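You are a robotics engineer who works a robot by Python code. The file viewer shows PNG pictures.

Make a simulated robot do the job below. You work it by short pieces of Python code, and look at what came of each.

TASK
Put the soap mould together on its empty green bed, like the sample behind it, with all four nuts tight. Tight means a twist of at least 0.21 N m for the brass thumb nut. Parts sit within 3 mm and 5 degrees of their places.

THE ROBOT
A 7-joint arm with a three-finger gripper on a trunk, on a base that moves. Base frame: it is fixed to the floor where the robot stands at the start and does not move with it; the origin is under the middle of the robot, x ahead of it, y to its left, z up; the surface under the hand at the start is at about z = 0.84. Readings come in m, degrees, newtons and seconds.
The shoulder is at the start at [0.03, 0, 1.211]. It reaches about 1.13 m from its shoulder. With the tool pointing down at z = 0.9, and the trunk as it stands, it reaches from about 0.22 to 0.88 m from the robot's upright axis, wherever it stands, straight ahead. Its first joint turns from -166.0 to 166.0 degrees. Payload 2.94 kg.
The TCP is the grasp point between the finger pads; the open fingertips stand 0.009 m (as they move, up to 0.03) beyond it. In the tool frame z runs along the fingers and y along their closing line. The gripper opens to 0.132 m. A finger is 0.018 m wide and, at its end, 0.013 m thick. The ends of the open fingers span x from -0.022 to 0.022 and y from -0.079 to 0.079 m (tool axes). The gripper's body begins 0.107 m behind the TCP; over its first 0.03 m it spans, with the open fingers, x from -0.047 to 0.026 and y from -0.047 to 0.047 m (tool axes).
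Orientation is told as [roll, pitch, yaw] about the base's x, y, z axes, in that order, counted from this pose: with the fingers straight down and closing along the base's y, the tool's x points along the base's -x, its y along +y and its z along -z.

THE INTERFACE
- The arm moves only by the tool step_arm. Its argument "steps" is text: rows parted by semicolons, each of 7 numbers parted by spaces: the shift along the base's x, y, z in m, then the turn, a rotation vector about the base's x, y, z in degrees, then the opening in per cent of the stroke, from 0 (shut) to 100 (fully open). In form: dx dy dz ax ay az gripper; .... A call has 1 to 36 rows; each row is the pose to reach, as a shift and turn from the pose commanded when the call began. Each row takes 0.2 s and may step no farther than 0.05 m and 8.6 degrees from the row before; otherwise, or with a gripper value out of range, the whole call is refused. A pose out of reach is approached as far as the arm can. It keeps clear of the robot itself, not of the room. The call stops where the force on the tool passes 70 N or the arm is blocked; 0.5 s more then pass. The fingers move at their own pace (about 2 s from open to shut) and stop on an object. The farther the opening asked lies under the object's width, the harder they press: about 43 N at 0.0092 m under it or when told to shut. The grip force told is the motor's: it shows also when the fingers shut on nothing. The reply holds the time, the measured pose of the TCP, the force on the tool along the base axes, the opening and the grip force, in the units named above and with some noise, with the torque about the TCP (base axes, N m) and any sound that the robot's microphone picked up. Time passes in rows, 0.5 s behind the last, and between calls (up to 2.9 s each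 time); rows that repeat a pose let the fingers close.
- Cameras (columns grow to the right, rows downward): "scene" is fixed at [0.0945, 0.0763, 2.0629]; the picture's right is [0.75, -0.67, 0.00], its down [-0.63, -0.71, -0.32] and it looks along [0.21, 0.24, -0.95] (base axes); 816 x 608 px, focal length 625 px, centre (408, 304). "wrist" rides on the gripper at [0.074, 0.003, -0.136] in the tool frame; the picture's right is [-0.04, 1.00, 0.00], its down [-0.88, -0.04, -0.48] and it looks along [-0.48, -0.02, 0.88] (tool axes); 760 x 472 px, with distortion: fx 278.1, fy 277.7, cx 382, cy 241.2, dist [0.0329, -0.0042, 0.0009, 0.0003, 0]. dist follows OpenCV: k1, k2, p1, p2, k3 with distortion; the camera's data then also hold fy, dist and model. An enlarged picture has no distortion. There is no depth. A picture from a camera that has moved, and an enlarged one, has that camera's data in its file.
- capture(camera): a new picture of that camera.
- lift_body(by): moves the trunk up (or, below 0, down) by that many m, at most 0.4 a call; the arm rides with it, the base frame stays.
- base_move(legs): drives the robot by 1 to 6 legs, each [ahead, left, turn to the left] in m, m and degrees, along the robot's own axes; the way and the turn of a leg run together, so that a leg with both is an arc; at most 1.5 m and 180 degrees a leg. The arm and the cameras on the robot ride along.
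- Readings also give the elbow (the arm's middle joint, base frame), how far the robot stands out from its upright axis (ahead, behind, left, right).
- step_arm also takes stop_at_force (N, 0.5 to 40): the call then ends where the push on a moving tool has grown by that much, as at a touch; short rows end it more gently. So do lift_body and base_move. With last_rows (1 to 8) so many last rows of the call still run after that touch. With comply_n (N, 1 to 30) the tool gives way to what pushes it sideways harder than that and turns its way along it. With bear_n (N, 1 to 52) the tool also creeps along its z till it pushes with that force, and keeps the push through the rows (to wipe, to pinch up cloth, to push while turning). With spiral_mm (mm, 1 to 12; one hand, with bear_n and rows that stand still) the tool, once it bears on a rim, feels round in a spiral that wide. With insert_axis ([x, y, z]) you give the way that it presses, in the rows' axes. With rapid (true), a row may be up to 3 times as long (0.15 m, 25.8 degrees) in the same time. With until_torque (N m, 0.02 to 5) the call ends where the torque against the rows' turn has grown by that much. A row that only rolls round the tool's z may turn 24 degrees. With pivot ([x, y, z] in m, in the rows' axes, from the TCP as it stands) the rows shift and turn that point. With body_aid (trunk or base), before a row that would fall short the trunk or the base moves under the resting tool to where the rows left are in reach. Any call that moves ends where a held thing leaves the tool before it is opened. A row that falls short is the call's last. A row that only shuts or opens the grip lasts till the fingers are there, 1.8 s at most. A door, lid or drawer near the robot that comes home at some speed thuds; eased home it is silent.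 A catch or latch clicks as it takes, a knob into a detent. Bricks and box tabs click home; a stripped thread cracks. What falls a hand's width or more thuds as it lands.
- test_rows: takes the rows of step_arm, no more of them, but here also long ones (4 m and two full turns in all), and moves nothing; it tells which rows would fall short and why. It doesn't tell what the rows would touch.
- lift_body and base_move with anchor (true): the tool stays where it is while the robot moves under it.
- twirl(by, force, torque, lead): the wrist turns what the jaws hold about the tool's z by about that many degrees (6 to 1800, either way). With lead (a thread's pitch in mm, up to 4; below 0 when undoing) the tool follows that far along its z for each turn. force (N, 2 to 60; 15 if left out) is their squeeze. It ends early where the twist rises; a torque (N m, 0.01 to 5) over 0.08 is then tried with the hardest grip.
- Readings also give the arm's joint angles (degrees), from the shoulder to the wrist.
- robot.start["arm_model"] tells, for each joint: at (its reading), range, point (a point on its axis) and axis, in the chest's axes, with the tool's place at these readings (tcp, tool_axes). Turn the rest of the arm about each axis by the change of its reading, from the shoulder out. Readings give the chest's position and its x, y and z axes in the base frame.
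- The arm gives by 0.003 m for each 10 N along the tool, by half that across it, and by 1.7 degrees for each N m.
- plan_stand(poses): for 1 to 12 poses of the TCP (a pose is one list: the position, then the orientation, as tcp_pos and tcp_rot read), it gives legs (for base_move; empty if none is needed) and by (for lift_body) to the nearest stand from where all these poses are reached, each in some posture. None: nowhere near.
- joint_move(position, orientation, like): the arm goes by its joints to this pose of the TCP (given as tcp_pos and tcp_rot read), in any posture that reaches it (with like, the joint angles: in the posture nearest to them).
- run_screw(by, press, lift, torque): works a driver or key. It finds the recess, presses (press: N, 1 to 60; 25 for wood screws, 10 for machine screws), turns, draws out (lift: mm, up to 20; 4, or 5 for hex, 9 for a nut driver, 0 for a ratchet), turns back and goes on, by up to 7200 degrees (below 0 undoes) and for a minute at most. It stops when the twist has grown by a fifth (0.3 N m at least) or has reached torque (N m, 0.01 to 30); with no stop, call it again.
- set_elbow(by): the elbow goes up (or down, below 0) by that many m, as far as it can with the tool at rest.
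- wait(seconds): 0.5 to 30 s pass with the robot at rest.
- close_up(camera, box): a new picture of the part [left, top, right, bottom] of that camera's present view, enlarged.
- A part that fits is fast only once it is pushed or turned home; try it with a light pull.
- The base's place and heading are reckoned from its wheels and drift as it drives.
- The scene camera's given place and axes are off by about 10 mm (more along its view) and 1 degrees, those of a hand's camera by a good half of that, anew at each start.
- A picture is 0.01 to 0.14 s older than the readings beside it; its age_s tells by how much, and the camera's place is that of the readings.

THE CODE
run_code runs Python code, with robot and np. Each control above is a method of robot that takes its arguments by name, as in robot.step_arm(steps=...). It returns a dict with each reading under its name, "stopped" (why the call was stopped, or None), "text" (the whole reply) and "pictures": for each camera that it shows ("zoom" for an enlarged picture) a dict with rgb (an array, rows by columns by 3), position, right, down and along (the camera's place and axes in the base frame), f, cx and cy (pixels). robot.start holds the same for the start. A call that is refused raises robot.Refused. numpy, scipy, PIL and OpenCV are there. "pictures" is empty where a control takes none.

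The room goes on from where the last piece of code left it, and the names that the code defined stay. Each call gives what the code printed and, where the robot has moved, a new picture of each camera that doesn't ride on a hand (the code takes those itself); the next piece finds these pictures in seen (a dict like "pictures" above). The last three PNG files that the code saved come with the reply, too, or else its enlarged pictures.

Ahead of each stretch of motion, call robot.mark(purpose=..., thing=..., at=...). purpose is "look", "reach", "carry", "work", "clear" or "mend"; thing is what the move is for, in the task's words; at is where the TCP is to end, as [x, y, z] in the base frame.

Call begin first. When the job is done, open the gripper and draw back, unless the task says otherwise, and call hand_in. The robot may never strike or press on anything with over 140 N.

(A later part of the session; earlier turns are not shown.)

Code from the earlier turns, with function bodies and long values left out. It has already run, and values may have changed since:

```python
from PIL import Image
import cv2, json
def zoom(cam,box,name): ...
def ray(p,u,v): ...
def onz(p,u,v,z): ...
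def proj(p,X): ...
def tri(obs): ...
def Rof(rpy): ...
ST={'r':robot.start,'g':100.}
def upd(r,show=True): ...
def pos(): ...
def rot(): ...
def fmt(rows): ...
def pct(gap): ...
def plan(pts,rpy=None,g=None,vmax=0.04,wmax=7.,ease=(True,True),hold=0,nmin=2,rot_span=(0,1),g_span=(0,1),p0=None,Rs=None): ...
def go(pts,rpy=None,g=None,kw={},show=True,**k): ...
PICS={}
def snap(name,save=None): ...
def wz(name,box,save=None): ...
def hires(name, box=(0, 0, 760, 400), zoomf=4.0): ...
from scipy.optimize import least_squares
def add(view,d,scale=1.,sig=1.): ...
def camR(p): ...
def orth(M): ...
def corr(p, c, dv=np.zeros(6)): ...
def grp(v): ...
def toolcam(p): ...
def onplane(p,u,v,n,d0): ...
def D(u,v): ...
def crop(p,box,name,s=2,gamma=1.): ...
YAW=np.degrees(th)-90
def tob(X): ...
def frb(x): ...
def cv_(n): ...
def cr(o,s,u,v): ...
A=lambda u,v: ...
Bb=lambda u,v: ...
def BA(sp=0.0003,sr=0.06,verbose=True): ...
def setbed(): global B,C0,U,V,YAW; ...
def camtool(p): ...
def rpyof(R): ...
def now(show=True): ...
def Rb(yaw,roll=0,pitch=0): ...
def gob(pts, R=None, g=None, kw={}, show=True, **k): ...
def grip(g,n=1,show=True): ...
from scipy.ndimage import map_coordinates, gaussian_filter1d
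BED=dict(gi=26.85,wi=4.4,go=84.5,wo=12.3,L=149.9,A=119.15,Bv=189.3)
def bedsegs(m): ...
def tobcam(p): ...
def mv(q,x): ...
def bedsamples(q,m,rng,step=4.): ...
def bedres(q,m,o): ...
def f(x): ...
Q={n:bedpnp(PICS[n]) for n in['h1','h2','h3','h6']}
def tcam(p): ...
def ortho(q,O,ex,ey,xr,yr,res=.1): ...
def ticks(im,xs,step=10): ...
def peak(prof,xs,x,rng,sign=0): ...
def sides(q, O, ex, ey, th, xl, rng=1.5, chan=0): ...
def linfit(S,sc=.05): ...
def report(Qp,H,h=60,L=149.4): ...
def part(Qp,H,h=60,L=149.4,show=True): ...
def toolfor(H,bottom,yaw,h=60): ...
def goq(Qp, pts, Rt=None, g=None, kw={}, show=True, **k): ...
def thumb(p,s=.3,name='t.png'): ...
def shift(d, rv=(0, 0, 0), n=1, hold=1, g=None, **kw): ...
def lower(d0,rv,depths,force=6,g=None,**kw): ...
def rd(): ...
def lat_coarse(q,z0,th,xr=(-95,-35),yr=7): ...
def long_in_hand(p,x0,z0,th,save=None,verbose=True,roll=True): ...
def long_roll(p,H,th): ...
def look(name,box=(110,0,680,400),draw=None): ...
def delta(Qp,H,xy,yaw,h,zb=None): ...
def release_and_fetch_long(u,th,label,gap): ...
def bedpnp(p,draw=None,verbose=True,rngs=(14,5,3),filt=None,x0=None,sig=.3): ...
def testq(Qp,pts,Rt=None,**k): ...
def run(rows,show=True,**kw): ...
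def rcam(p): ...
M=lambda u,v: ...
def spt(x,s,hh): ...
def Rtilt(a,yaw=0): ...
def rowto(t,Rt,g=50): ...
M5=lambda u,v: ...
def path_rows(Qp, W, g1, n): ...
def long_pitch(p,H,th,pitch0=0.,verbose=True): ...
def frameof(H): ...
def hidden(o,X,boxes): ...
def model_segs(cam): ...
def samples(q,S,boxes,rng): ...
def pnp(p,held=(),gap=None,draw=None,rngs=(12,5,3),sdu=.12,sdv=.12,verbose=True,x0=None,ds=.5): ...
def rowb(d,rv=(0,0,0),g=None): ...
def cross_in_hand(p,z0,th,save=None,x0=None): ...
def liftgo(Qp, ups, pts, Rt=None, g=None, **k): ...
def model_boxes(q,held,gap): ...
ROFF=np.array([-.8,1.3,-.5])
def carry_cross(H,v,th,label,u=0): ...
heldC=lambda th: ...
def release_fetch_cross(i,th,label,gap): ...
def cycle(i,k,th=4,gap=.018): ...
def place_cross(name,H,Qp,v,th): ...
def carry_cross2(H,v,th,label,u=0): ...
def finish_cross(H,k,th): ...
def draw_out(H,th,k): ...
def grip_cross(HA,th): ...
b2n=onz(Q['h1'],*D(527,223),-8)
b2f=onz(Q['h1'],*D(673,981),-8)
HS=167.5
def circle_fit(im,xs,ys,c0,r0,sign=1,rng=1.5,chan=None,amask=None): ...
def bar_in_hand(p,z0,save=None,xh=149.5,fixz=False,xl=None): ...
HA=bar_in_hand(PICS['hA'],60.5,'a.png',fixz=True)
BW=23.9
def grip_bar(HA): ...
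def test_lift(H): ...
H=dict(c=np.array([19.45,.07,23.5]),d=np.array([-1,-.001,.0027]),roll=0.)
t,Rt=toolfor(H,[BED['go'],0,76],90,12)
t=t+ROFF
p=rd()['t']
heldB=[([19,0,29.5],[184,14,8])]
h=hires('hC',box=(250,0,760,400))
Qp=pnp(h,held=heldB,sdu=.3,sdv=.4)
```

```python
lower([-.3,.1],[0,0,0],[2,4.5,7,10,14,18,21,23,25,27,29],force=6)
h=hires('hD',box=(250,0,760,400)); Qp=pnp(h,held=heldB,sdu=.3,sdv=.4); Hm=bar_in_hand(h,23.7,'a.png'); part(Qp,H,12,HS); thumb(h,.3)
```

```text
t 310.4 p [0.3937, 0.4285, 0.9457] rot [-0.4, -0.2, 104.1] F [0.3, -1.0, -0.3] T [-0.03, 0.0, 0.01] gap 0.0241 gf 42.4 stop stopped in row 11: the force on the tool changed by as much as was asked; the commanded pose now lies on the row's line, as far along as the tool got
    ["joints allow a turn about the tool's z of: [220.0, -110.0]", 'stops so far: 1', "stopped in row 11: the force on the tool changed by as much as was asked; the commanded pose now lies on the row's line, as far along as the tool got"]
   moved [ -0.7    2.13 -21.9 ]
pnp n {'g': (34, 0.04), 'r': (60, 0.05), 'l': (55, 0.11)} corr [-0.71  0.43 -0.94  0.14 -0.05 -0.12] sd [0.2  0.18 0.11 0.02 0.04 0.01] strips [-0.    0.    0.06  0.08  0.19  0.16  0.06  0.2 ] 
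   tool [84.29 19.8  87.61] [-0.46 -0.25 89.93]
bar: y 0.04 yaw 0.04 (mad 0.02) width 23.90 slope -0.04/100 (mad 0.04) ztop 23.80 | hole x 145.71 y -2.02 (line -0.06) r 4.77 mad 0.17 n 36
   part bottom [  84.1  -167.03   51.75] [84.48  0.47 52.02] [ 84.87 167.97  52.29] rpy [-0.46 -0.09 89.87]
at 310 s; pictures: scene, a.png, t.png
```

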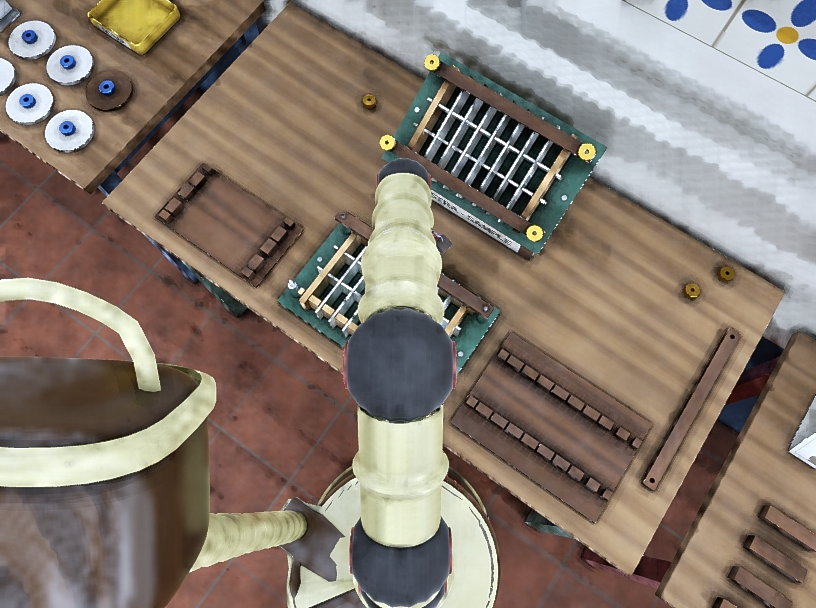

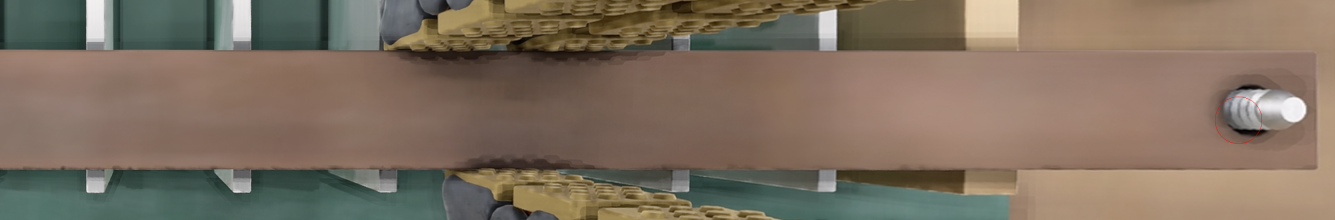

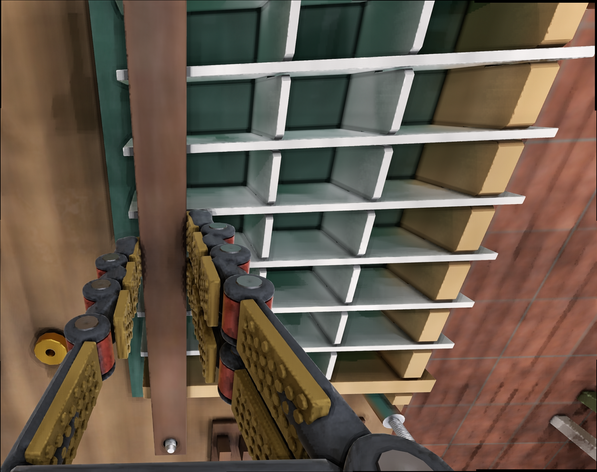

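```python
robot.mark(purpose='clear',thing='first clamp bar on the far studs',at=list(pos()+[0,0,.04]))
run([[0,0,0,0,0,0,pct(.036)]])
h=hires('hD',box=(250,0,760,400)); Qp=pnp(h,held=heldB,sdu=.3,sdv=.4); Hm=bar_in_hand(h,25.5,'a.png'); print('bar top',Qp['t'][2]-Hm['c'][2])
```

```text
t 311.4 p [0.3934, 0.428, 0.9458] rot [-0.2, -0.3, 104.1] F [1.0, -0.2, 0.0] T [0.03, -0.03, -0.02] gap 0.0359 gf 0.1 stop None
    ['mean force: [0.32, -0.03, 0.54]', "joints allow a turn about the tool's z of: [220.0, -110.0]", 'stops so far: 1']
pnp n {'g': (52, 0.05), 'r': (57, 0.04), 'l': (52, 0.11)} corr [-0.75  0.44 -1.01  0.14 -0.08 -0.13] sd [0.2  0.17 0.12 0.01 0.05 0.01] strips [-0.   -0.    0.08  0.1   0.22  0.18  0.08  0.21] 
   tool [83.8  19.4  87.67] [-0.46 -0.2  89.89]
bar: y 0.17 yaw 0.05 (mad 0.01) width 23.86 slope -0.15/100 (mad 0.05) ztop 24.58 | hole x 144.70 y -3.13 (line 0.05) r 3.72 mad 0.13 n 35
bar top 63.09075630864095
at 311 s; pictures: scene, a.png
```

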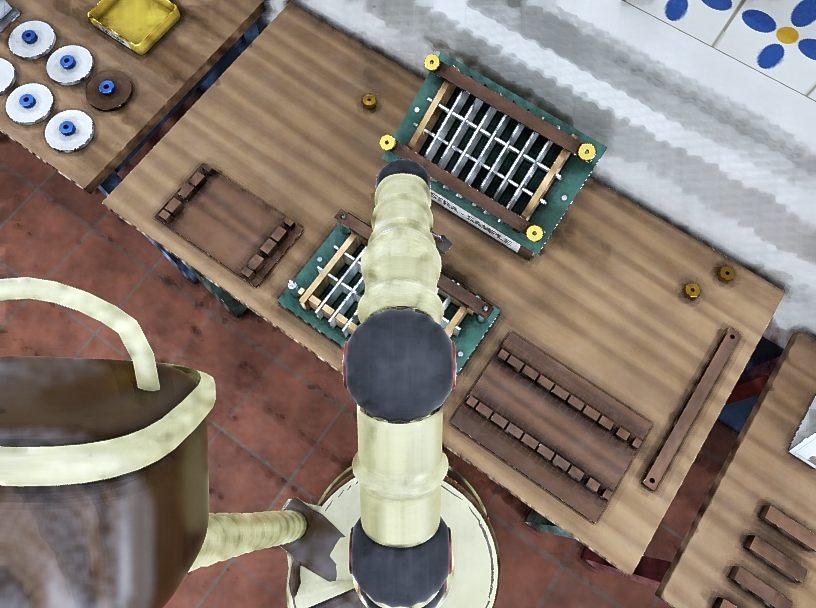

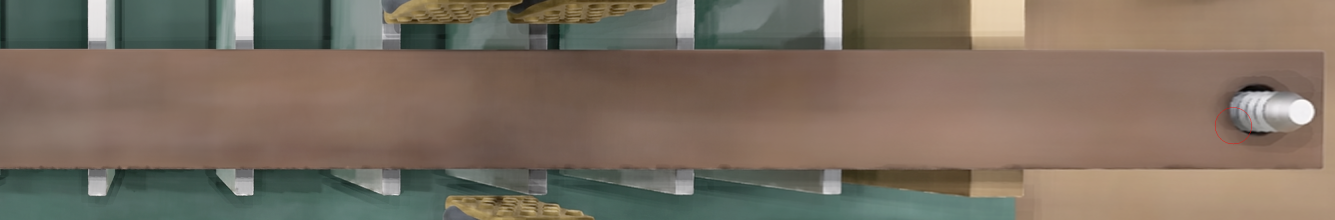

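```python
e2=(b2f-b2n)/np.linalg.norm(b2f-b2n); yaw2=np.degrees(np.arctan2(e2[1],e2[0])); g2=(b2f+b2n)/2+e2*19; t=g2+ROFF; p=rd()['t']
robot.mark(purpose='reach',thing='second clamp bar on the table',at=list(frb([g2[0]/1e3,g2[1]/1e3,.015])))
liftgo(rd(),[8,22],[[p[0],p[1]-15,122],[110,-250,125],[t[0]-8,t[1]+30,85],[t[0],t[1],52]],Rof([0,0,yaw2]),g=pct(.040),g_span=(.15,.6),rot_span=(.05,.85),vmax=.042,hold=2)
hN=hires('hN',box=(285,0,665,400)); HA=bar_in_hand(hN,60.5,'a.png'); o,F=part(rd(),HA,h=0,L=HS); thumb(hN,.6)
```

```text
t 316.8 p [0.6478, -0.1399, 0.9092] rot [-0.3, -0.1, 13.9] F [0.4, 0.2, -0.1] T [0.01, 0.0, 0.03] gap 0.0401 gf 0.0 stop None
    ['mean force: [0.34, -0.16, -0.07]', "joints allow a turn about the tool's z of: [200.0, -140.0]", 'stops so far: 1']
bar: y -3.11 yaw -0.31 (mad 0.01) width 23.90 slope -0.03/100 (mad 0.02) ztop 59.11 | hole x 146.43 y -2.30 (line -2.30) r 5.12 mad 0.06 n 48
   part bottom [   3.6  -595.63   -9.12] [ 171.1  -595.24   -8.84] [ 338.6  -594.84   -8.55] rpy [-0.3  -0.1   0.13]
at 317 s; pictures: scene, a.png, t.png
```

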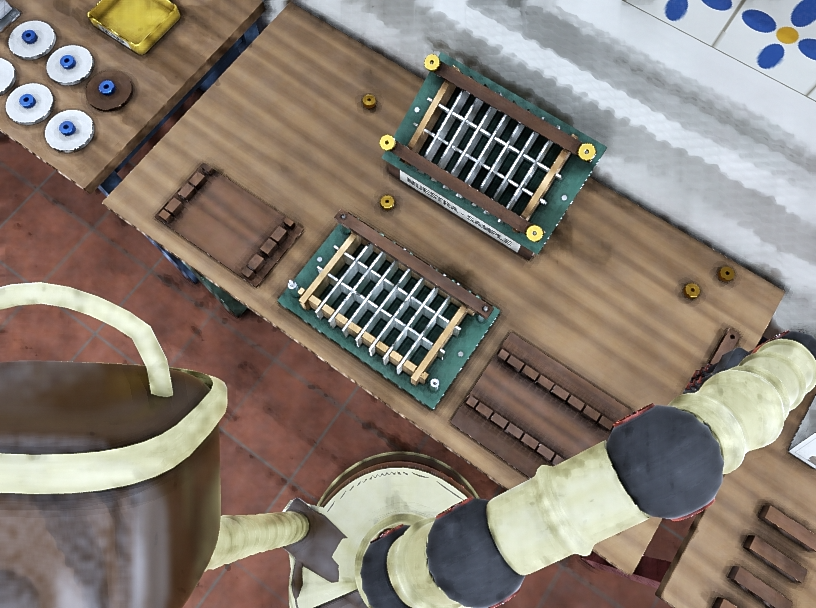

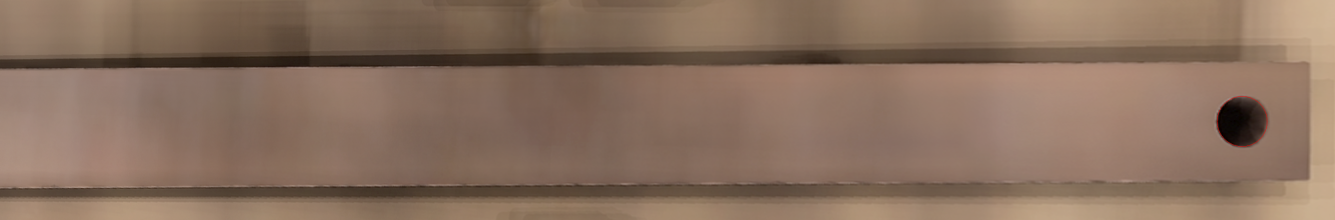

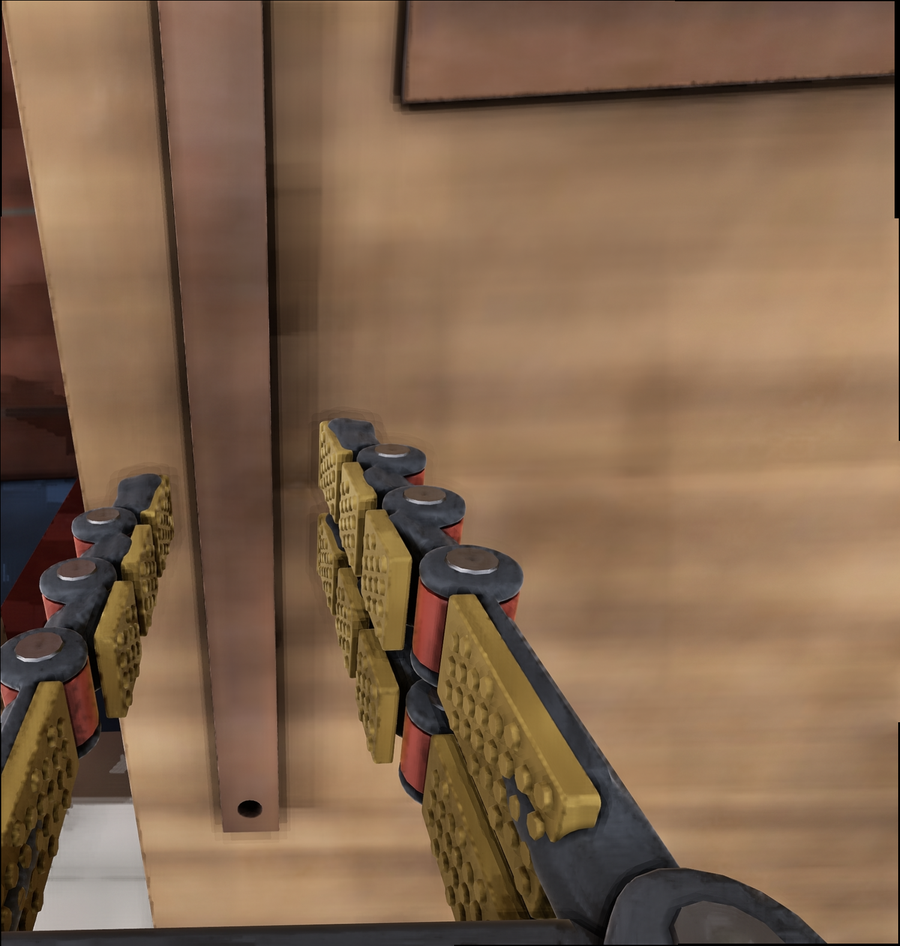

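```python
HA['c'][1]*=.8
H=grip_bar(HA); e_grip=rpyof(rd()['Rt']); print(e_grip)
robot.mark(purpose='carry',thing='second clamp bar onto the near studs',at=list(frb([-.0846,.019,.085])))
H=test_lift(H)
```

```text
t 318.8 p [0.6452, -0.1452, 0.8778] rot [-0.1, 0.1, 14.4] F [0.5, 0.7, -0.7] T [0.0, 0.0, 0.0] gap 0.0401 gf 0.1 stop None
    ["joints allow a turn about the tool's z of: [200.0, -140.0]", 'stops so far: 1']
bar: y -0.05 yaw 0.16 (mad 0.02) width 23.92 slope 0.08/100 (mad 0.02) ztop 26.46 | hole x 150.23 y -0.47 (line -0.48) r 5.10 mad 0.04 n 48
t 319.7 p [0.6469, -0.1437, 0.8728] rot [-0.1, 0.1, 14.4] F [-0.2, 0.6, 1.0] T [0.04, -0.05, 0.04] gap 0.0242 gf 9.7 stop None
    ['mean force: [0.06, -0.06, -0.04]', "joints allow a turn about the tool's z of: [200.0, -140.0]", 'stops so far: 1']
bar: y 0.11 yaw 0.14 (mad 0.02) width 23.92 slope 0.06/100 (mad 0.02) ztop 23.09 | hole x 150.15 y -0.25 (line -0.26) r 5.11 mad 0.06 n 48
[-0.1     0.1     0.3197]
t 321.1 p [0.6461, -0.1458, 0.8889] rot [-0.1, 0.1, 14.4] F [0.2, -0.6, -1.3] T [0.0, 0.0, 0.02] gap 0.0242 gf 43.1 stop None
    ["joints allow a turn about the tool's z of: [200.0, -140.0]", 'stops so far: 1']
bar: y 0.01 yaw 0.11 (mad 0.01) width 23.93 slope -0.03/100 (mad 0.05) ztop 23.86 | hole x 151.23 y -0.34 (line -0.29) r 5.11 mad 0.06 n 48
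at 321 s; pictures: scene, a.png
```

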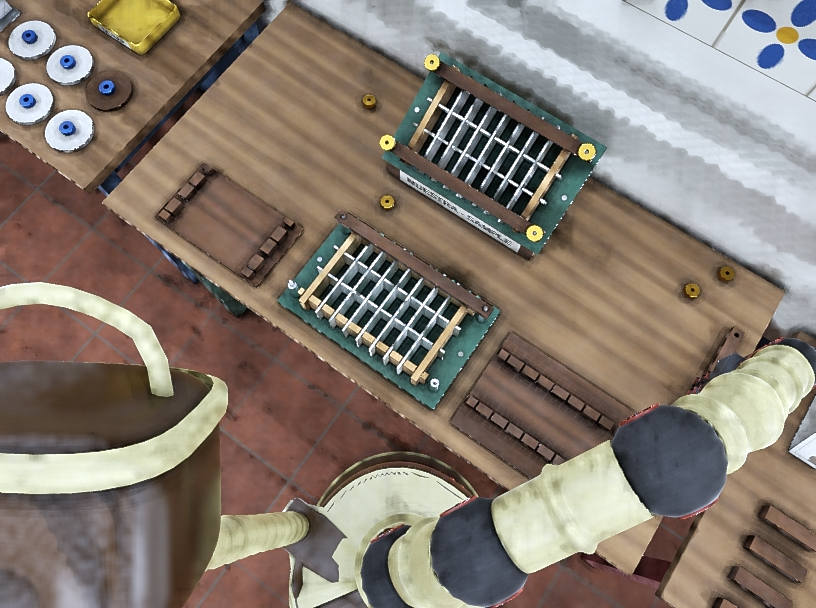

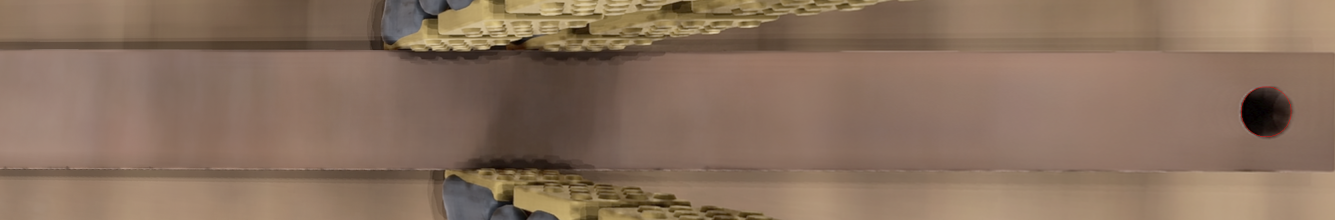

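```python
H=dict(c=np.array([17.05,.04,23.55]),d=np.array([-1,-.002,-.0015]),roll=0.)
t,Rt=toolfor(H,[-BED['go'],0,76],90,12); t=t+ROFF; p=rd()['t']; print(t)
pts=[p+[-2,2,35],[165,-545,112],[50,-330,128],[-60,-80,128],[t[0]+1,t[1]-15,124],t]
print(testq(rd(),pts,Rt,vmax=.034,rot_span=(.1,.75)))
goq(rd(),pts,Rt,vmax=.034,rot_span=(.1,.75),hold=2)
h=hires('hB',box=(0,0,570,400)); Hm=bar_in_hand(h,23.7,'a.png'); Qp=pnp(h,held=heldB+[],draw='b.png',sdu=.3,sdv=.4); part(Qp,H,12,HS); print(delta(Qp,H,[-BED['go'],0],90,12))
```

```text
[-85.4296  18.3854 111.0244]
every row is in reach
t 327.4 p [0.2292, 0.3844, 0.9698] rot [0.1, 0.2, 103.9] F [0.3, 0.3, -1.2] T [0.04, -0.03, -0.01] gap 0.0242 gf 42.7 stop None
    ['mean force: [-0.13, 0.34, -1.04]', "joints allow a turn about the tool's z of: [210.0, -130.0]", 'stops so far: 1']
bar: y -0.01 yaw 0.09 (mad 0.04) width 23.91 slope 0.13/100 (mad 0.13) ztop 23.16 | hole x 150.43 y -0.23 (line -0.26) r 5.16 mad 0.07 n 48
pnp n {'g': (34, 0.04), 'r': (45, 0.05), 'l': (40, 0.16)} corr [-0.07 -0.25  0.54  0.12 -0.01  0.02] sd [0.3  0.22 0.12 0.03 0.06 0.01] strips [ 0.   -0.    0.07  0.14 -0.   -0.    0.07  0.21] 
   tool [-85.08  18.34 110.71] [ 0.3   0.02 89.78]
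   part bottom [ -86.37 -166.2    74.96] [-85.37   1.3   75.16] [-84.38 168.79  75.36] rpy [ 0.3  -0.07 89.66]
(array([ 0.4488, -1.2537, -0.02  ]), array([-0.0698, -0.3015,  0.3394]), np.float64(75.16142490138671))
at 327 s; pictures: scene, a.png, b.png
```

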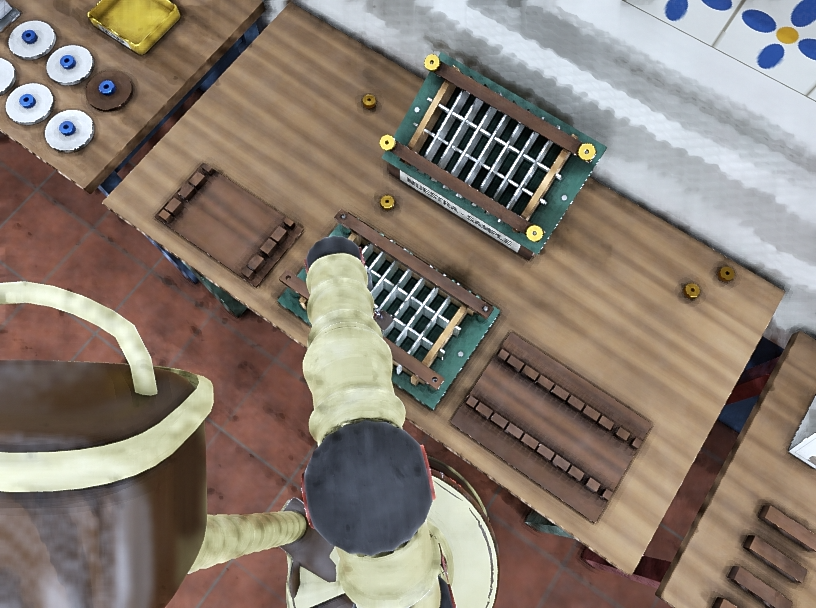

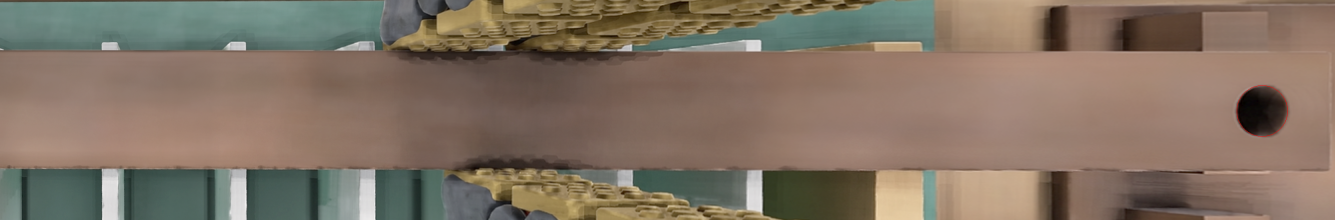

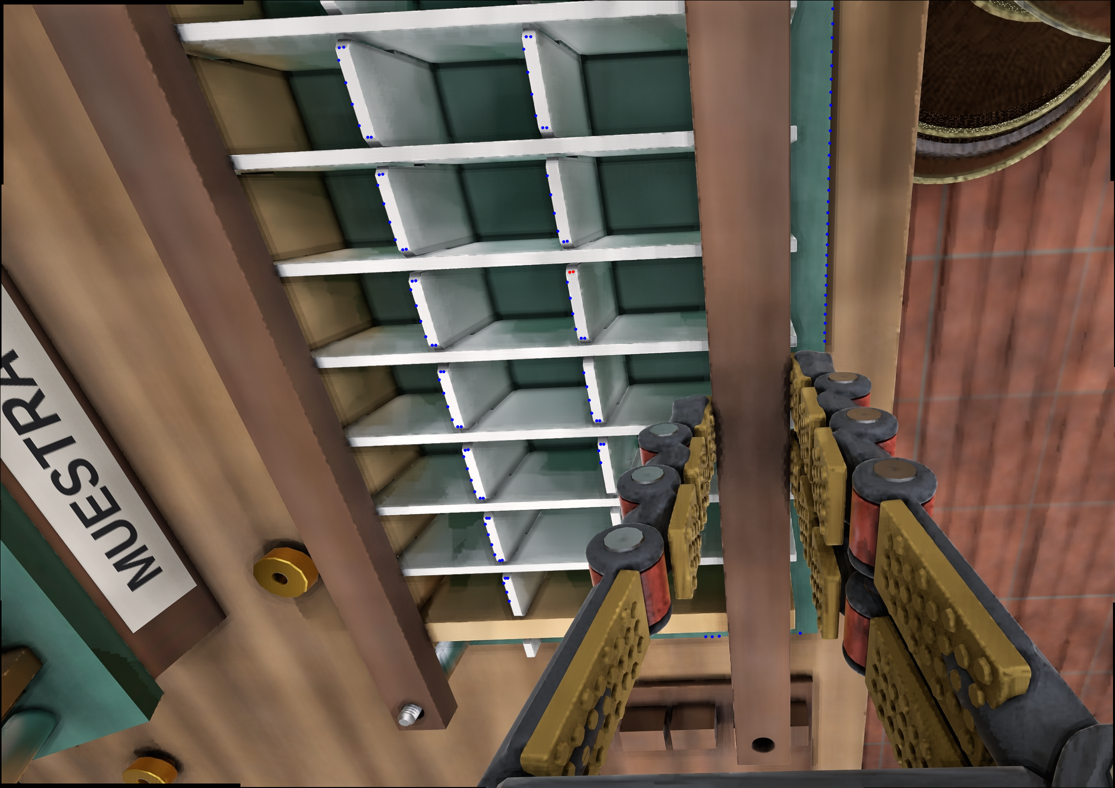

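```python
im,xs,ys=ortho(Qp,[84.0-11.95,0,0],[0,1,0],[0,0,-1],(-100,190),(-76,-40),.17); im=(255*(im/255.)**.6).astype(np.uint8); im=ticks(im,xs)
for z in(50,62): im[int((76-z)/.17),::8]=(255,0,0)
Image.fromarray(im).save('a.png')
shift([.4,-.7,-1.6],[0,0,.2],n=2,hold=1)
h=hires('hC',box=(0,0,570,400)); Qp=pnp(h,held=heldB,sdu=.3,sdv=.4); part(Qp,H,12,HS); print(delta(Qp,H,[-BED['go'],0],90,12))
```

```text
t 328.0 p [0.2292, 0.3851, 0.9667] rot [0.1, 0.2, 103.9] F [-0.4, -1.0, -0.3] T [0.01, 0.0, 0.05] gap 0.0242 gf 42.7 stop None
    ["joints allow a turn about the tool's z of: [210.0, -130.0]", 'stops so far: 1']
   moved [ 0.17  0.68 -3.1 ] [0. 0. 0.]
pnp n {'g': (33, 0.03), 'r': (45, 0.04), 'l': (42, 0.16)} corr [ 0.14  0.21 -0.06  0.05 -0.02 -0.03] sd [0.3  0.23 0.12 0.03 0.06 0.01] strips [-0.   -0.    0.11  0.14 -0.   -0.    0.11  0.22] 
   tool [-84.2   18.4  109.05] [ 0.33  0.06 89.79]
   part bottom [ -85.46 -166.16   73.45] [-84.51   1.34  73.52] [-83.56 168.83  73.6 ] rpy [ 0.33 -0.03 89.68]
(array([-0.4282, -1.3182, -0.0069]), array([-0.0263, -0.3294,  0.3248]), np.float64(73.52250141839653))
at 328 s; pictures: scene, a.png
```

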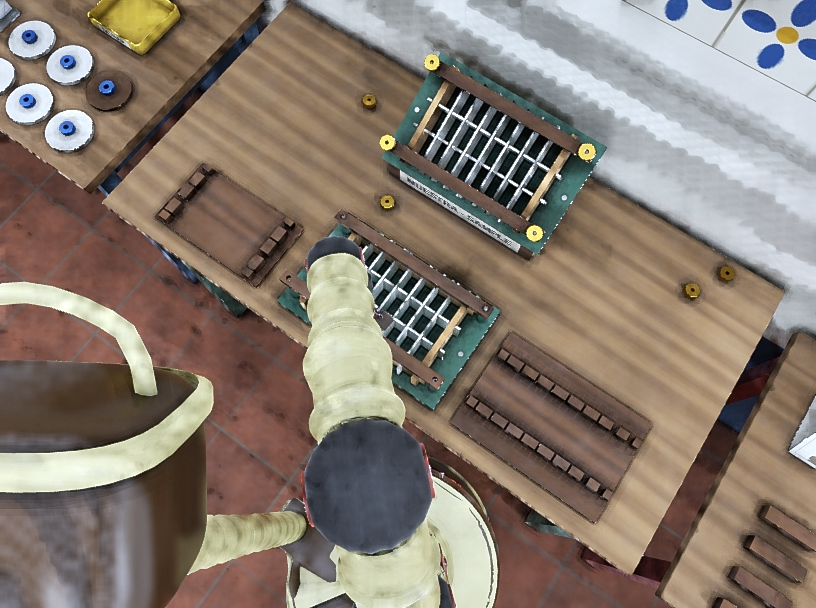

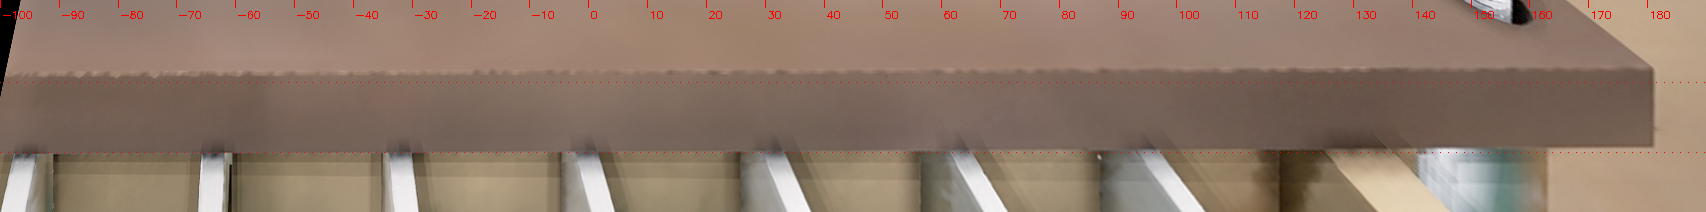

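```python
lower([-.1,-.8],[0,0,.15],[.6,2,4,6.5,10,14,17.5,20,22,24,26,28],force=7)
h=hires('hD',box=(0,0,570,400)); Qp=pnp(h,held=heldB,sdu=.3,sdv=.4); Hm=bar_in_hand(h,23.7,'a.png'); part(Qp,H,13.4,HS)
zs=zoom('scene',[265,200,515,420],'b.png')
```

```text
t 330.9 p [0.2309, 0.3828, 0.9445] rot [0.4, 0.2, 104.3] F [-0.6, 0.5, -0.3] T [-0.02, 0.0, -0.02] gap 0.0242 gf 43.1 stop stopped in row 12: the force on the tool changed by as much as was asked; the commanded pose now lies on the row's line, as far along as the tool got
    ["joints allow a turn about the tool's z of: [210.0, -130.0]", 'stops so far: 1', "stopped in row 12: the force on the tool changed by as much as was asked; the commanded pose now lies on the row's line, as far along as the tool got"]
   moved [  1.09  -2.64 -22.2 ]
pnp n {'g': (29, 0.04), 'r': (43, 0.03), 'l': (40, 0.15)} corr [ 1.22  0.67  0.18  0.12  0.01 -0.15] sd [0.26 0.22 0.11 0.02 0.06 0.01] strips [ 0.    0.    0.07  0.11  0.   -0.    0.07  0.17] 
   tool [-84.38  16.9   87.15] [ 0.37  0.17 90.29]
bar: y -0.07 yaw 0.03 (mad 0.04) width 23.91 slope 0.07/100 (mad 0.05) ztop 23.12 | hole x 148.13 y -3.36 (line -0.15) r 4.36 mad 0.20 n 41
   part bottom [ -84.07 -167.74   50.5 ] [-84.57  -0.24  50.25] [-85.07 167.26  49.99] rpy [ 0.37  0.09 90.17]
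at 331 s; pictures: scene, a.png, b.png
```

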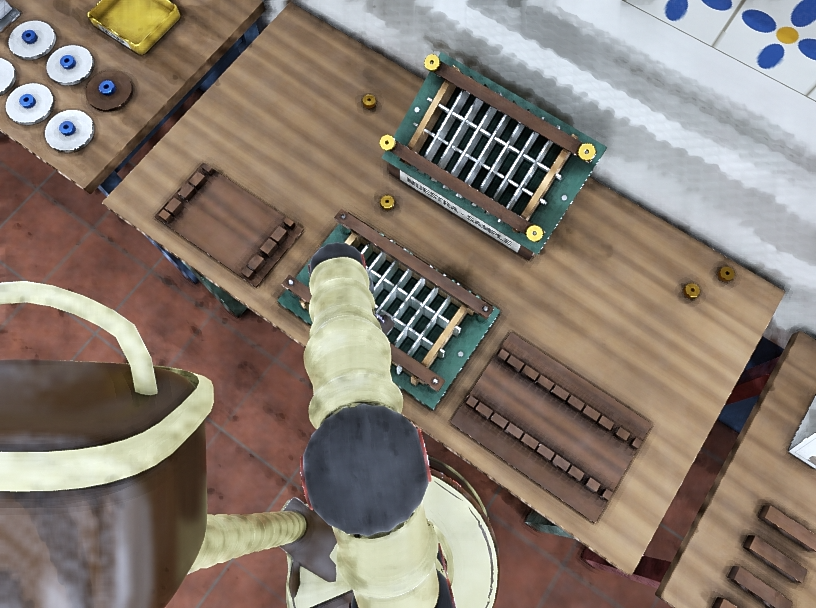

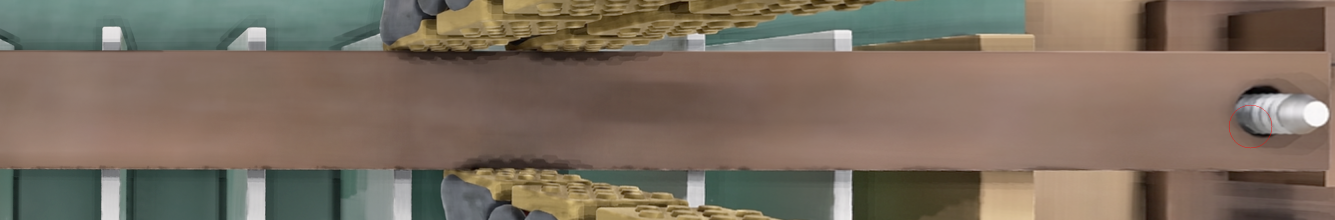

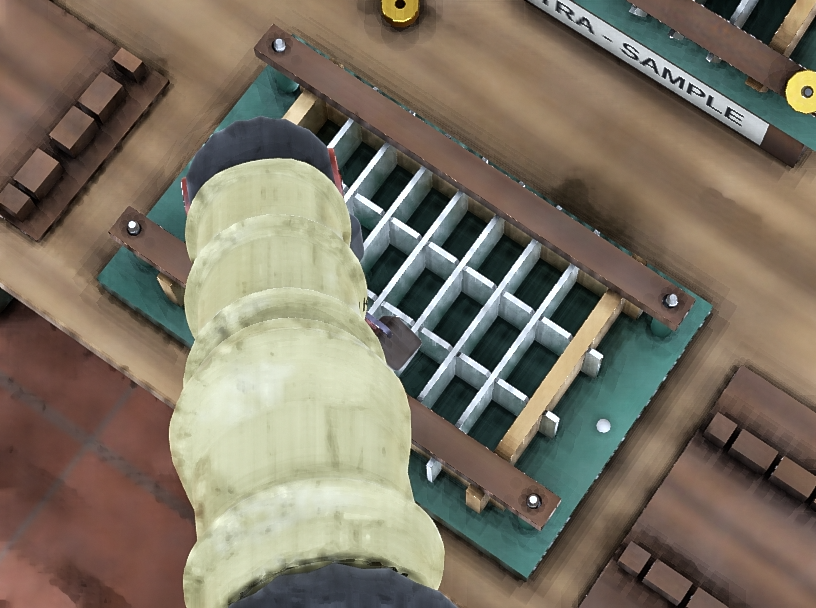

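```python
q0c=tobcam(cv_('w0c')); n3=onz(q0c,91,305,-6); n4=onz(q0c,59,375,-6); n1=onz(Q['h3'],*D(472,970),-6); n2=np.array([189.0,138.5,-6])
print(n1,n2,n3,n4,[np.round(np.hypot(*frb(n/1e3)[:2]),3) for n in(n1,n2,n3,n4)])
for n in(n3,n4):
    print(robot.test_rows(steps=fmt([rowto([n[0]-50,n[1]+50,125],Rof([0,0,0])),rowto([n[0],n[1],60],Rof([0,0,0])),rowto([n[0],n[1],15],Rof([0,0,0]))]))['text'])
for n in(n1,n4): print(robot.plan_stand(poses=[list(frb(np.array([n[0],n[1],z])/1e3))+[0,0,YAW] for z in(15,70)]+[list(frb(np.array([-84.6,s*167,100])/1e3))+[0,0,YAW] for s in([1] if n is n1 else [-1])])['text'])
```

```text
[371.2792 319.1109  -6.    ] [189.  138.5  -6. ] [ 380.7113 -486.6333   -6.    ] [ 455.5841 -527.6869   -6.    ] [np.float64(0.99), np.float64(0.735), np.float64(0.805), np.float64(0.888)]
every row is in reach
every row is in reach
legs: [[0.075, 0.6, 0.0]]
by: 0.2
legs: [[0.075, 0.0, 0.0]]
by: 0.2
at 331 s; pictures: scene
```

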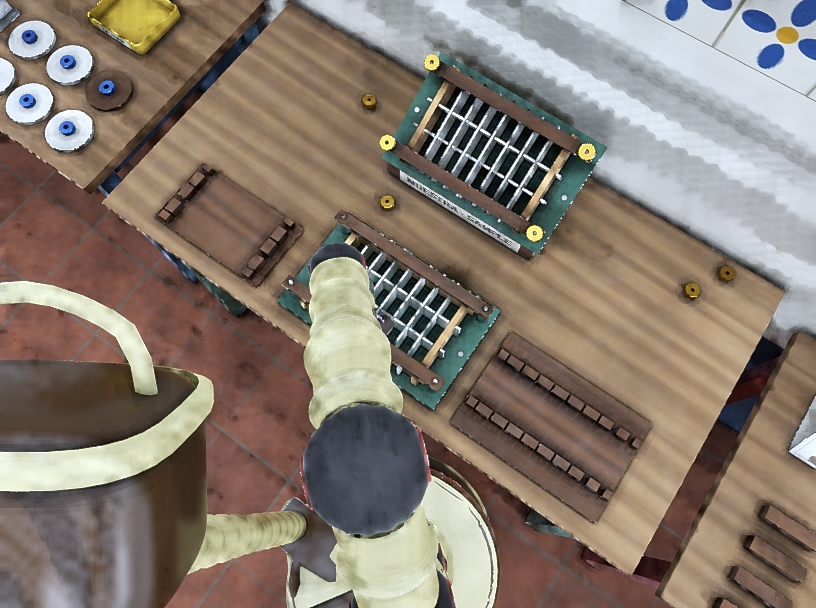

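```python
robot.mark(purpose='clear',thing='second clamp bar on the near studs',at=list(pos()+[0,0,.04]))
run([[0,0,0,0,0,0,pct(.036)]],show=False)
p=rd()['t']; t=n3+ROFF
robot.mark(purpose='reach',thing='brass thumb nut at the right',at=list(frb([n3[0]/1e3,n3[1]/1e3,.017])))
liftgo(rd(),[8,22],[[p[0]+5,p[1]-12,124],[70,-220,130],[t[0]-45,t[1]+30,90],[t[0],t[1],52]],Rof([0,0,0]),g=pct(.045),g_span=(.15,.6),rot_span=(.05,.85),vmax=.042,hold=2)
def nutpic(name): return wz(name,(317,150,444,290))
z=nutpic('n'); print(z['rgb'].shape,z['f'],rd()['t']); q=tcam(z)
im,xs,ys=ortho(q,[0,0,rd()['t'][2]+6.5],[-1,0,0],[0,-1,0],(-30,30),(-24,24),.07); Image.fromarray(ticks(im,xs,5)).save('a.png')
```

```text
t 337.5 p [0.8045, 0.0075, 0.9108] rot [-0.4, 0.1, 14.1] F [0.2, 0.2, -0.3] T [0.02, -0.01, -0.03] gap 0.0443 gf 0.0 stop None
    ['mean force: [0.1, -0.25, -0.23]', "joints allow a turn about the tool's z of: [180.0, -150.0]", 'stops so far: 1']
(473, 760, 3) 939.7 [ 379.9273 -486.9211   51.8932]
at 338 s; pictures: scene, a.png
```

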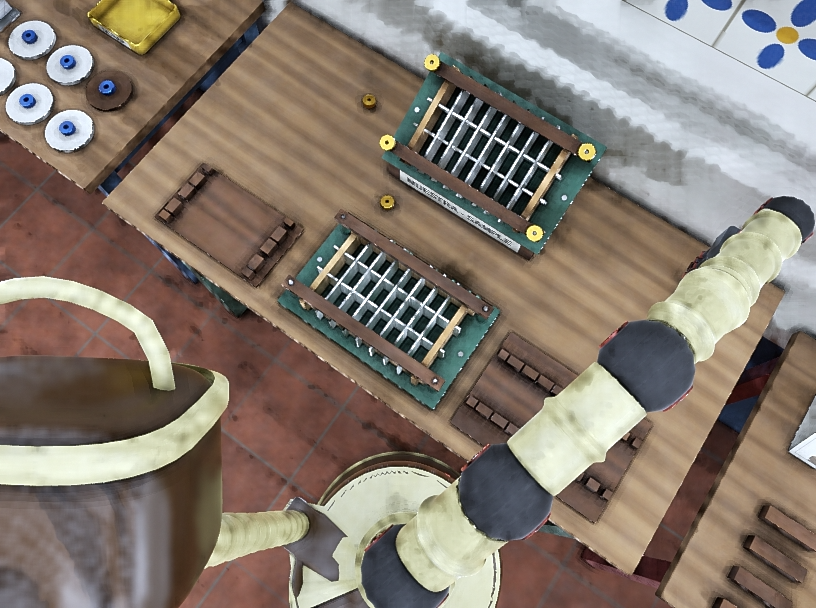

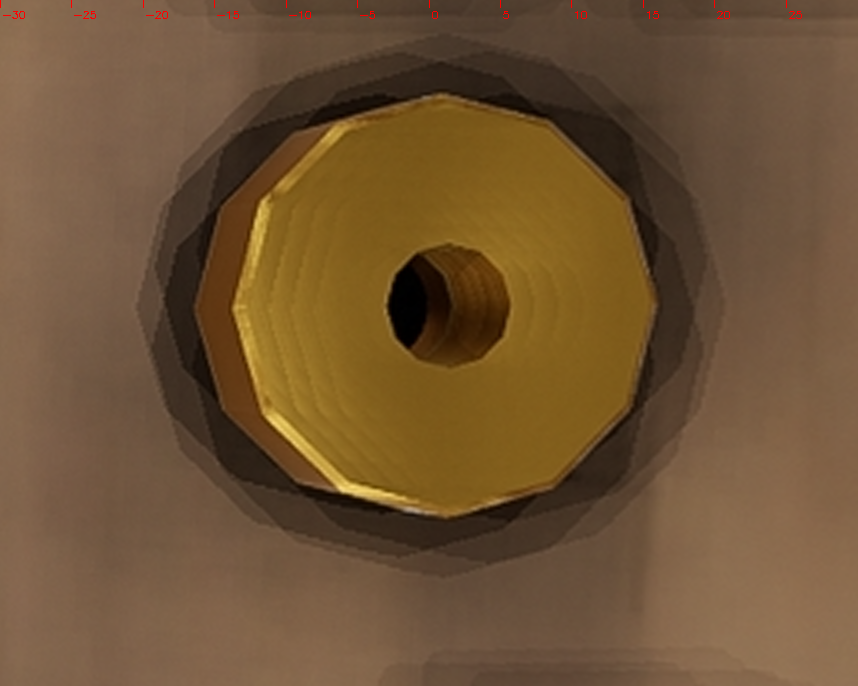

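```python
NR=14.82
def nut_in_hand(p,z0,save=None,fixz=False,rng=9,half=75):
    q=tcam(p); cz=q['position'][2]; cx_=q['position'][0]
    im,xs,ys=ortho(q,[0,0,z0],[-1,0,0],[0,-1,0],(-28,28),(-24,24),.07)
    f=im.astype(np.float32); L=f.mean(2)
    # the hole: dark disc inside a bright ring
    k=np.zeros((201,201),np.float32); yy,xx=np.mgrid[-100:101,-100:101]*.07; rr=np.hypot(xx,yy); k[rr<4]=-1/(rr<4).sum(); m=(rr>4.8)&(rr<7); k[m]=1/m.sum()
    sc=cv2.filter2D(L,-1,k); mm=(np.abs(xs)<rng)[None,:]&(np.abs(ys)<rng)[:,None]; iy,ix=np.unravel_index(np.argmax(np.where(mm,sc,-999)),sc.shape)
    c,cm,cn=circle_fit(im,xs,ys,(xs[ix],ys[iy]),4.2,rng=1.2)
    Y=(f[...,0]+f[...,1])/2-f[...,2]; pts=[]; rs=np.arange(12,17.5,.035)
    for a in np.radians(np.arange(-half,half+1,2.5)):
        pr=map_coordinates(Y,[(c[1]+rs*np.sin(a)-ys[0])/.07,(c[0]+rs*np.cos(a)-xs[0])/.07],order=1); r=peak(gaussian_filter1d(pr,2),rs,14.6,1.6,-1)
        if r: pts.append((a,r[0]))
    pts=np.array(pts); poly=lambda x:x[0]*np.cos(np.pi/12)/np.cos((pts[:,0]-x[1])%(np.pi/6)-np.pi/12)-pts[:,1]
    s=min((least_squares(poly,[14.8,a],loss='cauchy',f_scale=.08) for a in np.radians([0,7.5,15,22.5])),key=lambda s:s.cost)
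    kk=1 if fixz else NR/s.x[0]
    X=np.array([cx_+(-c[0]-cx_)*kk,-c[1]*kk,cz+(z0-cz)*kk])
    print('nut: in tool',np.round(X,2),'hole r %.2f mad %.2f | R %.2f vertex at %.0f mad %.2f'%(c[2],cm,s.x[0],np.degrees(s.x[1])%30,np.median(np.abs(s.fun))))
    if save:
        o=im.copy(); cv2.circle(o,(int((c[0]-xs[0])/.07),int((c[1]-ys[0])/.07)),int(c[2]/.07),(255,0,0),1)
        Image.fromarray(ticks(cv2.resize(o,None,fx=.6,fy=.6,interpolation=cv2.INTER_AREA),xs[0]+np.arange(480)*.07/.6,5)).save(save)
    return X
def nutpic(name): return wz(name,(317,170,444,249))
z=wz('n',(317,150,444,229)); X=nut_in_hand(z,rd()['t'][2]+6.5,'a.png',fixz=True)
```

```text
nut: in tool [-1.44  2.67 58.39] hole r 4.26 mad 0.04 | R 14.54 vertex at 29 mad 0.06
at 338 s; pictures: a.png
```

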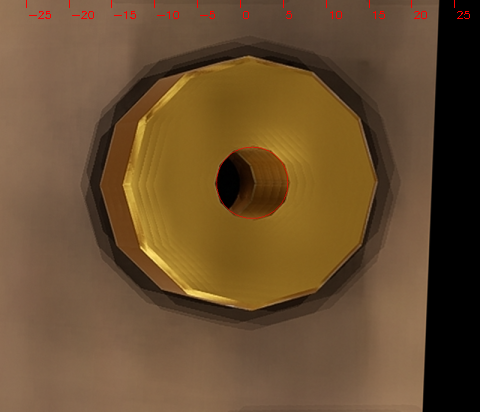

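```python
NR=14.54
def grip_nut(X,Rt=None):
    r=rd(); c=r['t']+r['Rt']@X; t=c-(r['Rt'] if Rt is None else Rt)@[0,0,22.8]
    d=(t-r['t']); t[:2]=r['t'][:2]+d[:2]*.85
    goq(r,[[t[0],t[1],t[2]+20],t],Rt,vmax=.009,hold=1,kw=dict(stop_at_force=5))
    X=nut_in_hand(nutpic('n'),22.8,'a.png')
    assert np.abs(X[:2]).max()<3.2 and 20<X[2]<27
    d=rd()['Rt']@np.array([X[0]*.7 if abs(X[0])>.8 else 0,0,(X[2]-22.8)*.7 if abs(X[2]-22.8)>1.2 else 0])
    run([rowb(d,g=pct(.036))]*2+[rowb(d,g=pct(.021))]*4)
    return nut_in_hand(nutpic('n'),22.8,'a.png',half=45)
def lift_nut(X):
    run([rowb([0,0,z]) for z in(2,5,9,13,16)],stop_at_force=10)
    X2=nut_in_hand(nutpic('n'),X[2],'a.png',half=45); assert abs(X2[2]-X[2])<1.5; return X2
X=grip_nut(X)
robot.mark(purpose='carry',thing='brass thumb nut onto the far right stud',at=list(frb([.0846,-.1674,.106])))
X=lift_nut(X); Image.fromarray(PICS['n']['rgb']).save('b.png')
```

```text
t 339.7 p [0.8074, 0.0105, 0.8757] rot [-0.4, 0.1, 14.1] F [0.7, -0.9, -0.8] T [-0.03, 0.04, -0.02] gap 0.0443 gf 0.0 stop None
    ["joints allow a turn about the tool's z of: [180.0, -150.0]", 'stops so far: 1']
nut: in tool [ 0.61 -0.01 22.96] hole r 4.26 mad 0.04 | R 14.53 vertex at 29 mad 0.08
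t 342.0 p [0.8087, 0.01, 0.8753] rot [-0.3, 0.2, 14.1] F [-0.2, -0.9, -0.3] T [0.02, -0.01, 0.02] gap 0.0278 gf 27.8 stop None
    ['mean force: [0.11, 0.13, 0.04]', "joints allow a turn about the tool's z of: [180.0, -150.0]", 'stops so far: 1']
nut: in tool [ 1.69  0.69 23.34] hole r 4.25 mad 0.04 | R 14.49 vertex at 26 mad 0.05
t 343.4 p [0.8069, 0.0117, 0.8925] rot [-0.3, 0.2, 14.1] F [-0.2, -0.4, -1.5] T [0.02, 0.0, 0.0] gap 0.0278 gf 28.2 stop None
    ["joints allow a turn about the tool's z of: [180.0, -150.0]", 'stops so far: 1']
nut: in tool [ 1.28  0.7  24.28] hole r 4.26 mad 0.06 | R 14.45 vertex at 25 mad 0.03
at 343 s; pictures: scene, a.png, b.png
```

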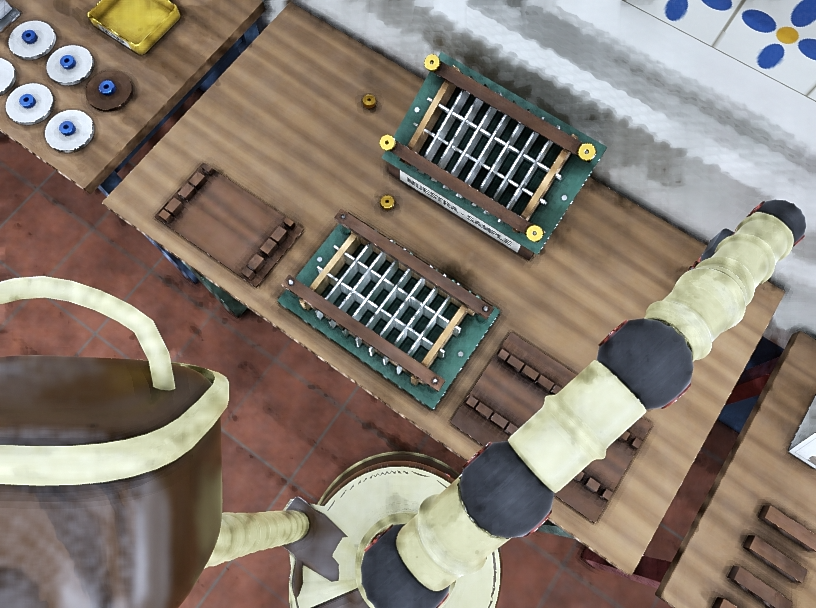

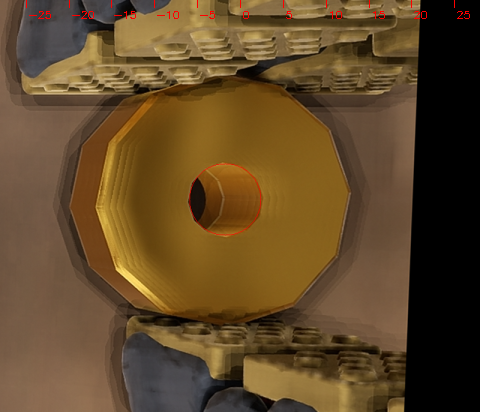

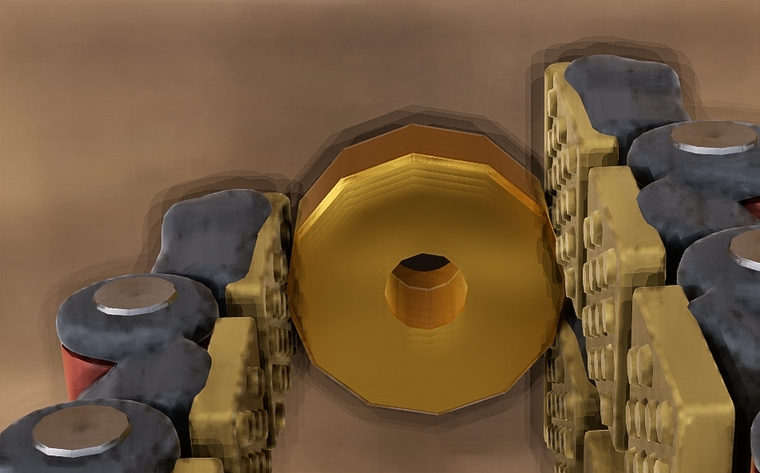

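```python
_mb=model_boxes
def model_boxes(q,held,gap):
    bx=_mb(q,held,gap)
    bx+=[(np.array([s*84.64,0,57]),np.eye(3),np.array([13.5,183,7.5])) for s in(1,-1)]
    bx+=[(np.array([u,v,72]),np.eye(3),np.array([15,15,9])) for u,v in NUTS]
    return bx
NUTS=[]; NH=16.; heldN=[([0,0,31],[18,18,10])]
STUD=dict(FR=np.array([84.7,-167.4]),NR=np.array([-84.64,-167.4]),FL=np.array([84.55,167.45]),NL=np.array([-84.8,167.3]))
X=np.array([1.55,.7,23.5])
def nut_at(Qp,X):
    b=Qp['t']+Qp['Rt']@(X+[0,0,NH]); print('   nut bottom',np.round(b,2),'tilt',np.round(Qp['Rt'][:2,2]*57.3,2)); return b
Rt=Rof([0,0,140]); t=np.r_[STUD['FR'],76]-Rt@(X+[0,0,NH])+ROFF; p=rd()['t']
pts=[p+[-8,5,30],[300,-410,108],[160,-250,132],[t[0]+4,t[1]-4,127],t]
print(testq(rd(),pts,Rt,vmax=.034,rot_span=(.05,.9)))
goq(rd(),pts,Rt,vmax=.034,wmax=8.2,rot_span=(.05,.92),hold=2)
h=hires('hB',box=(0,0,760,400)); Qp=pnp(h,held=heldN,draw='b.png',sdu=.3,sdv=.3,ds=.45); X2=nut_in_hand(nutpic('n'),23.5,half=45); b=nut_at(Qp,X)
```

```text
every row is in reach
t 349.1 p [0.4369, 0.2479, 0.973] rot [0.1, -0.5, 153.9] F [-0.5, -0.7, -0.1] T [0.01, 0.02, -0.01] gap 0.0278 gf 27.8 stop None
    ['mean force: [0.16, 0.01, -0.26]', "joints allow a turn about the tool's z of: [290.0, -40.0]", 'stops so far: 1']
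pnp n {'g': (113, 0.06), 'r': (23, 0.05), 'l': (23, 0.18)} corr [-1.49  0.53 -0.52  0.02 -0.02 -0.01] sd [0.29 0.13 0.27 0.03 0.07 0.01] strips [ 0.   -0.    0.11  0.14  0.    0.    0.14  0.32] 
   tool [  81.64 -164.54  114.27] [ -0.    -0.6  139.79]
nut: in tool [ 1.02  0.73 24.95] hole r 4.28 mad 0.04 | R 14.41 vertex at 26 mad 0.02
   nut bottom [  82.05 -165.81   74.75] tilt [-0.46  0.39]
at 349 s; pictures: scene, b.png
```

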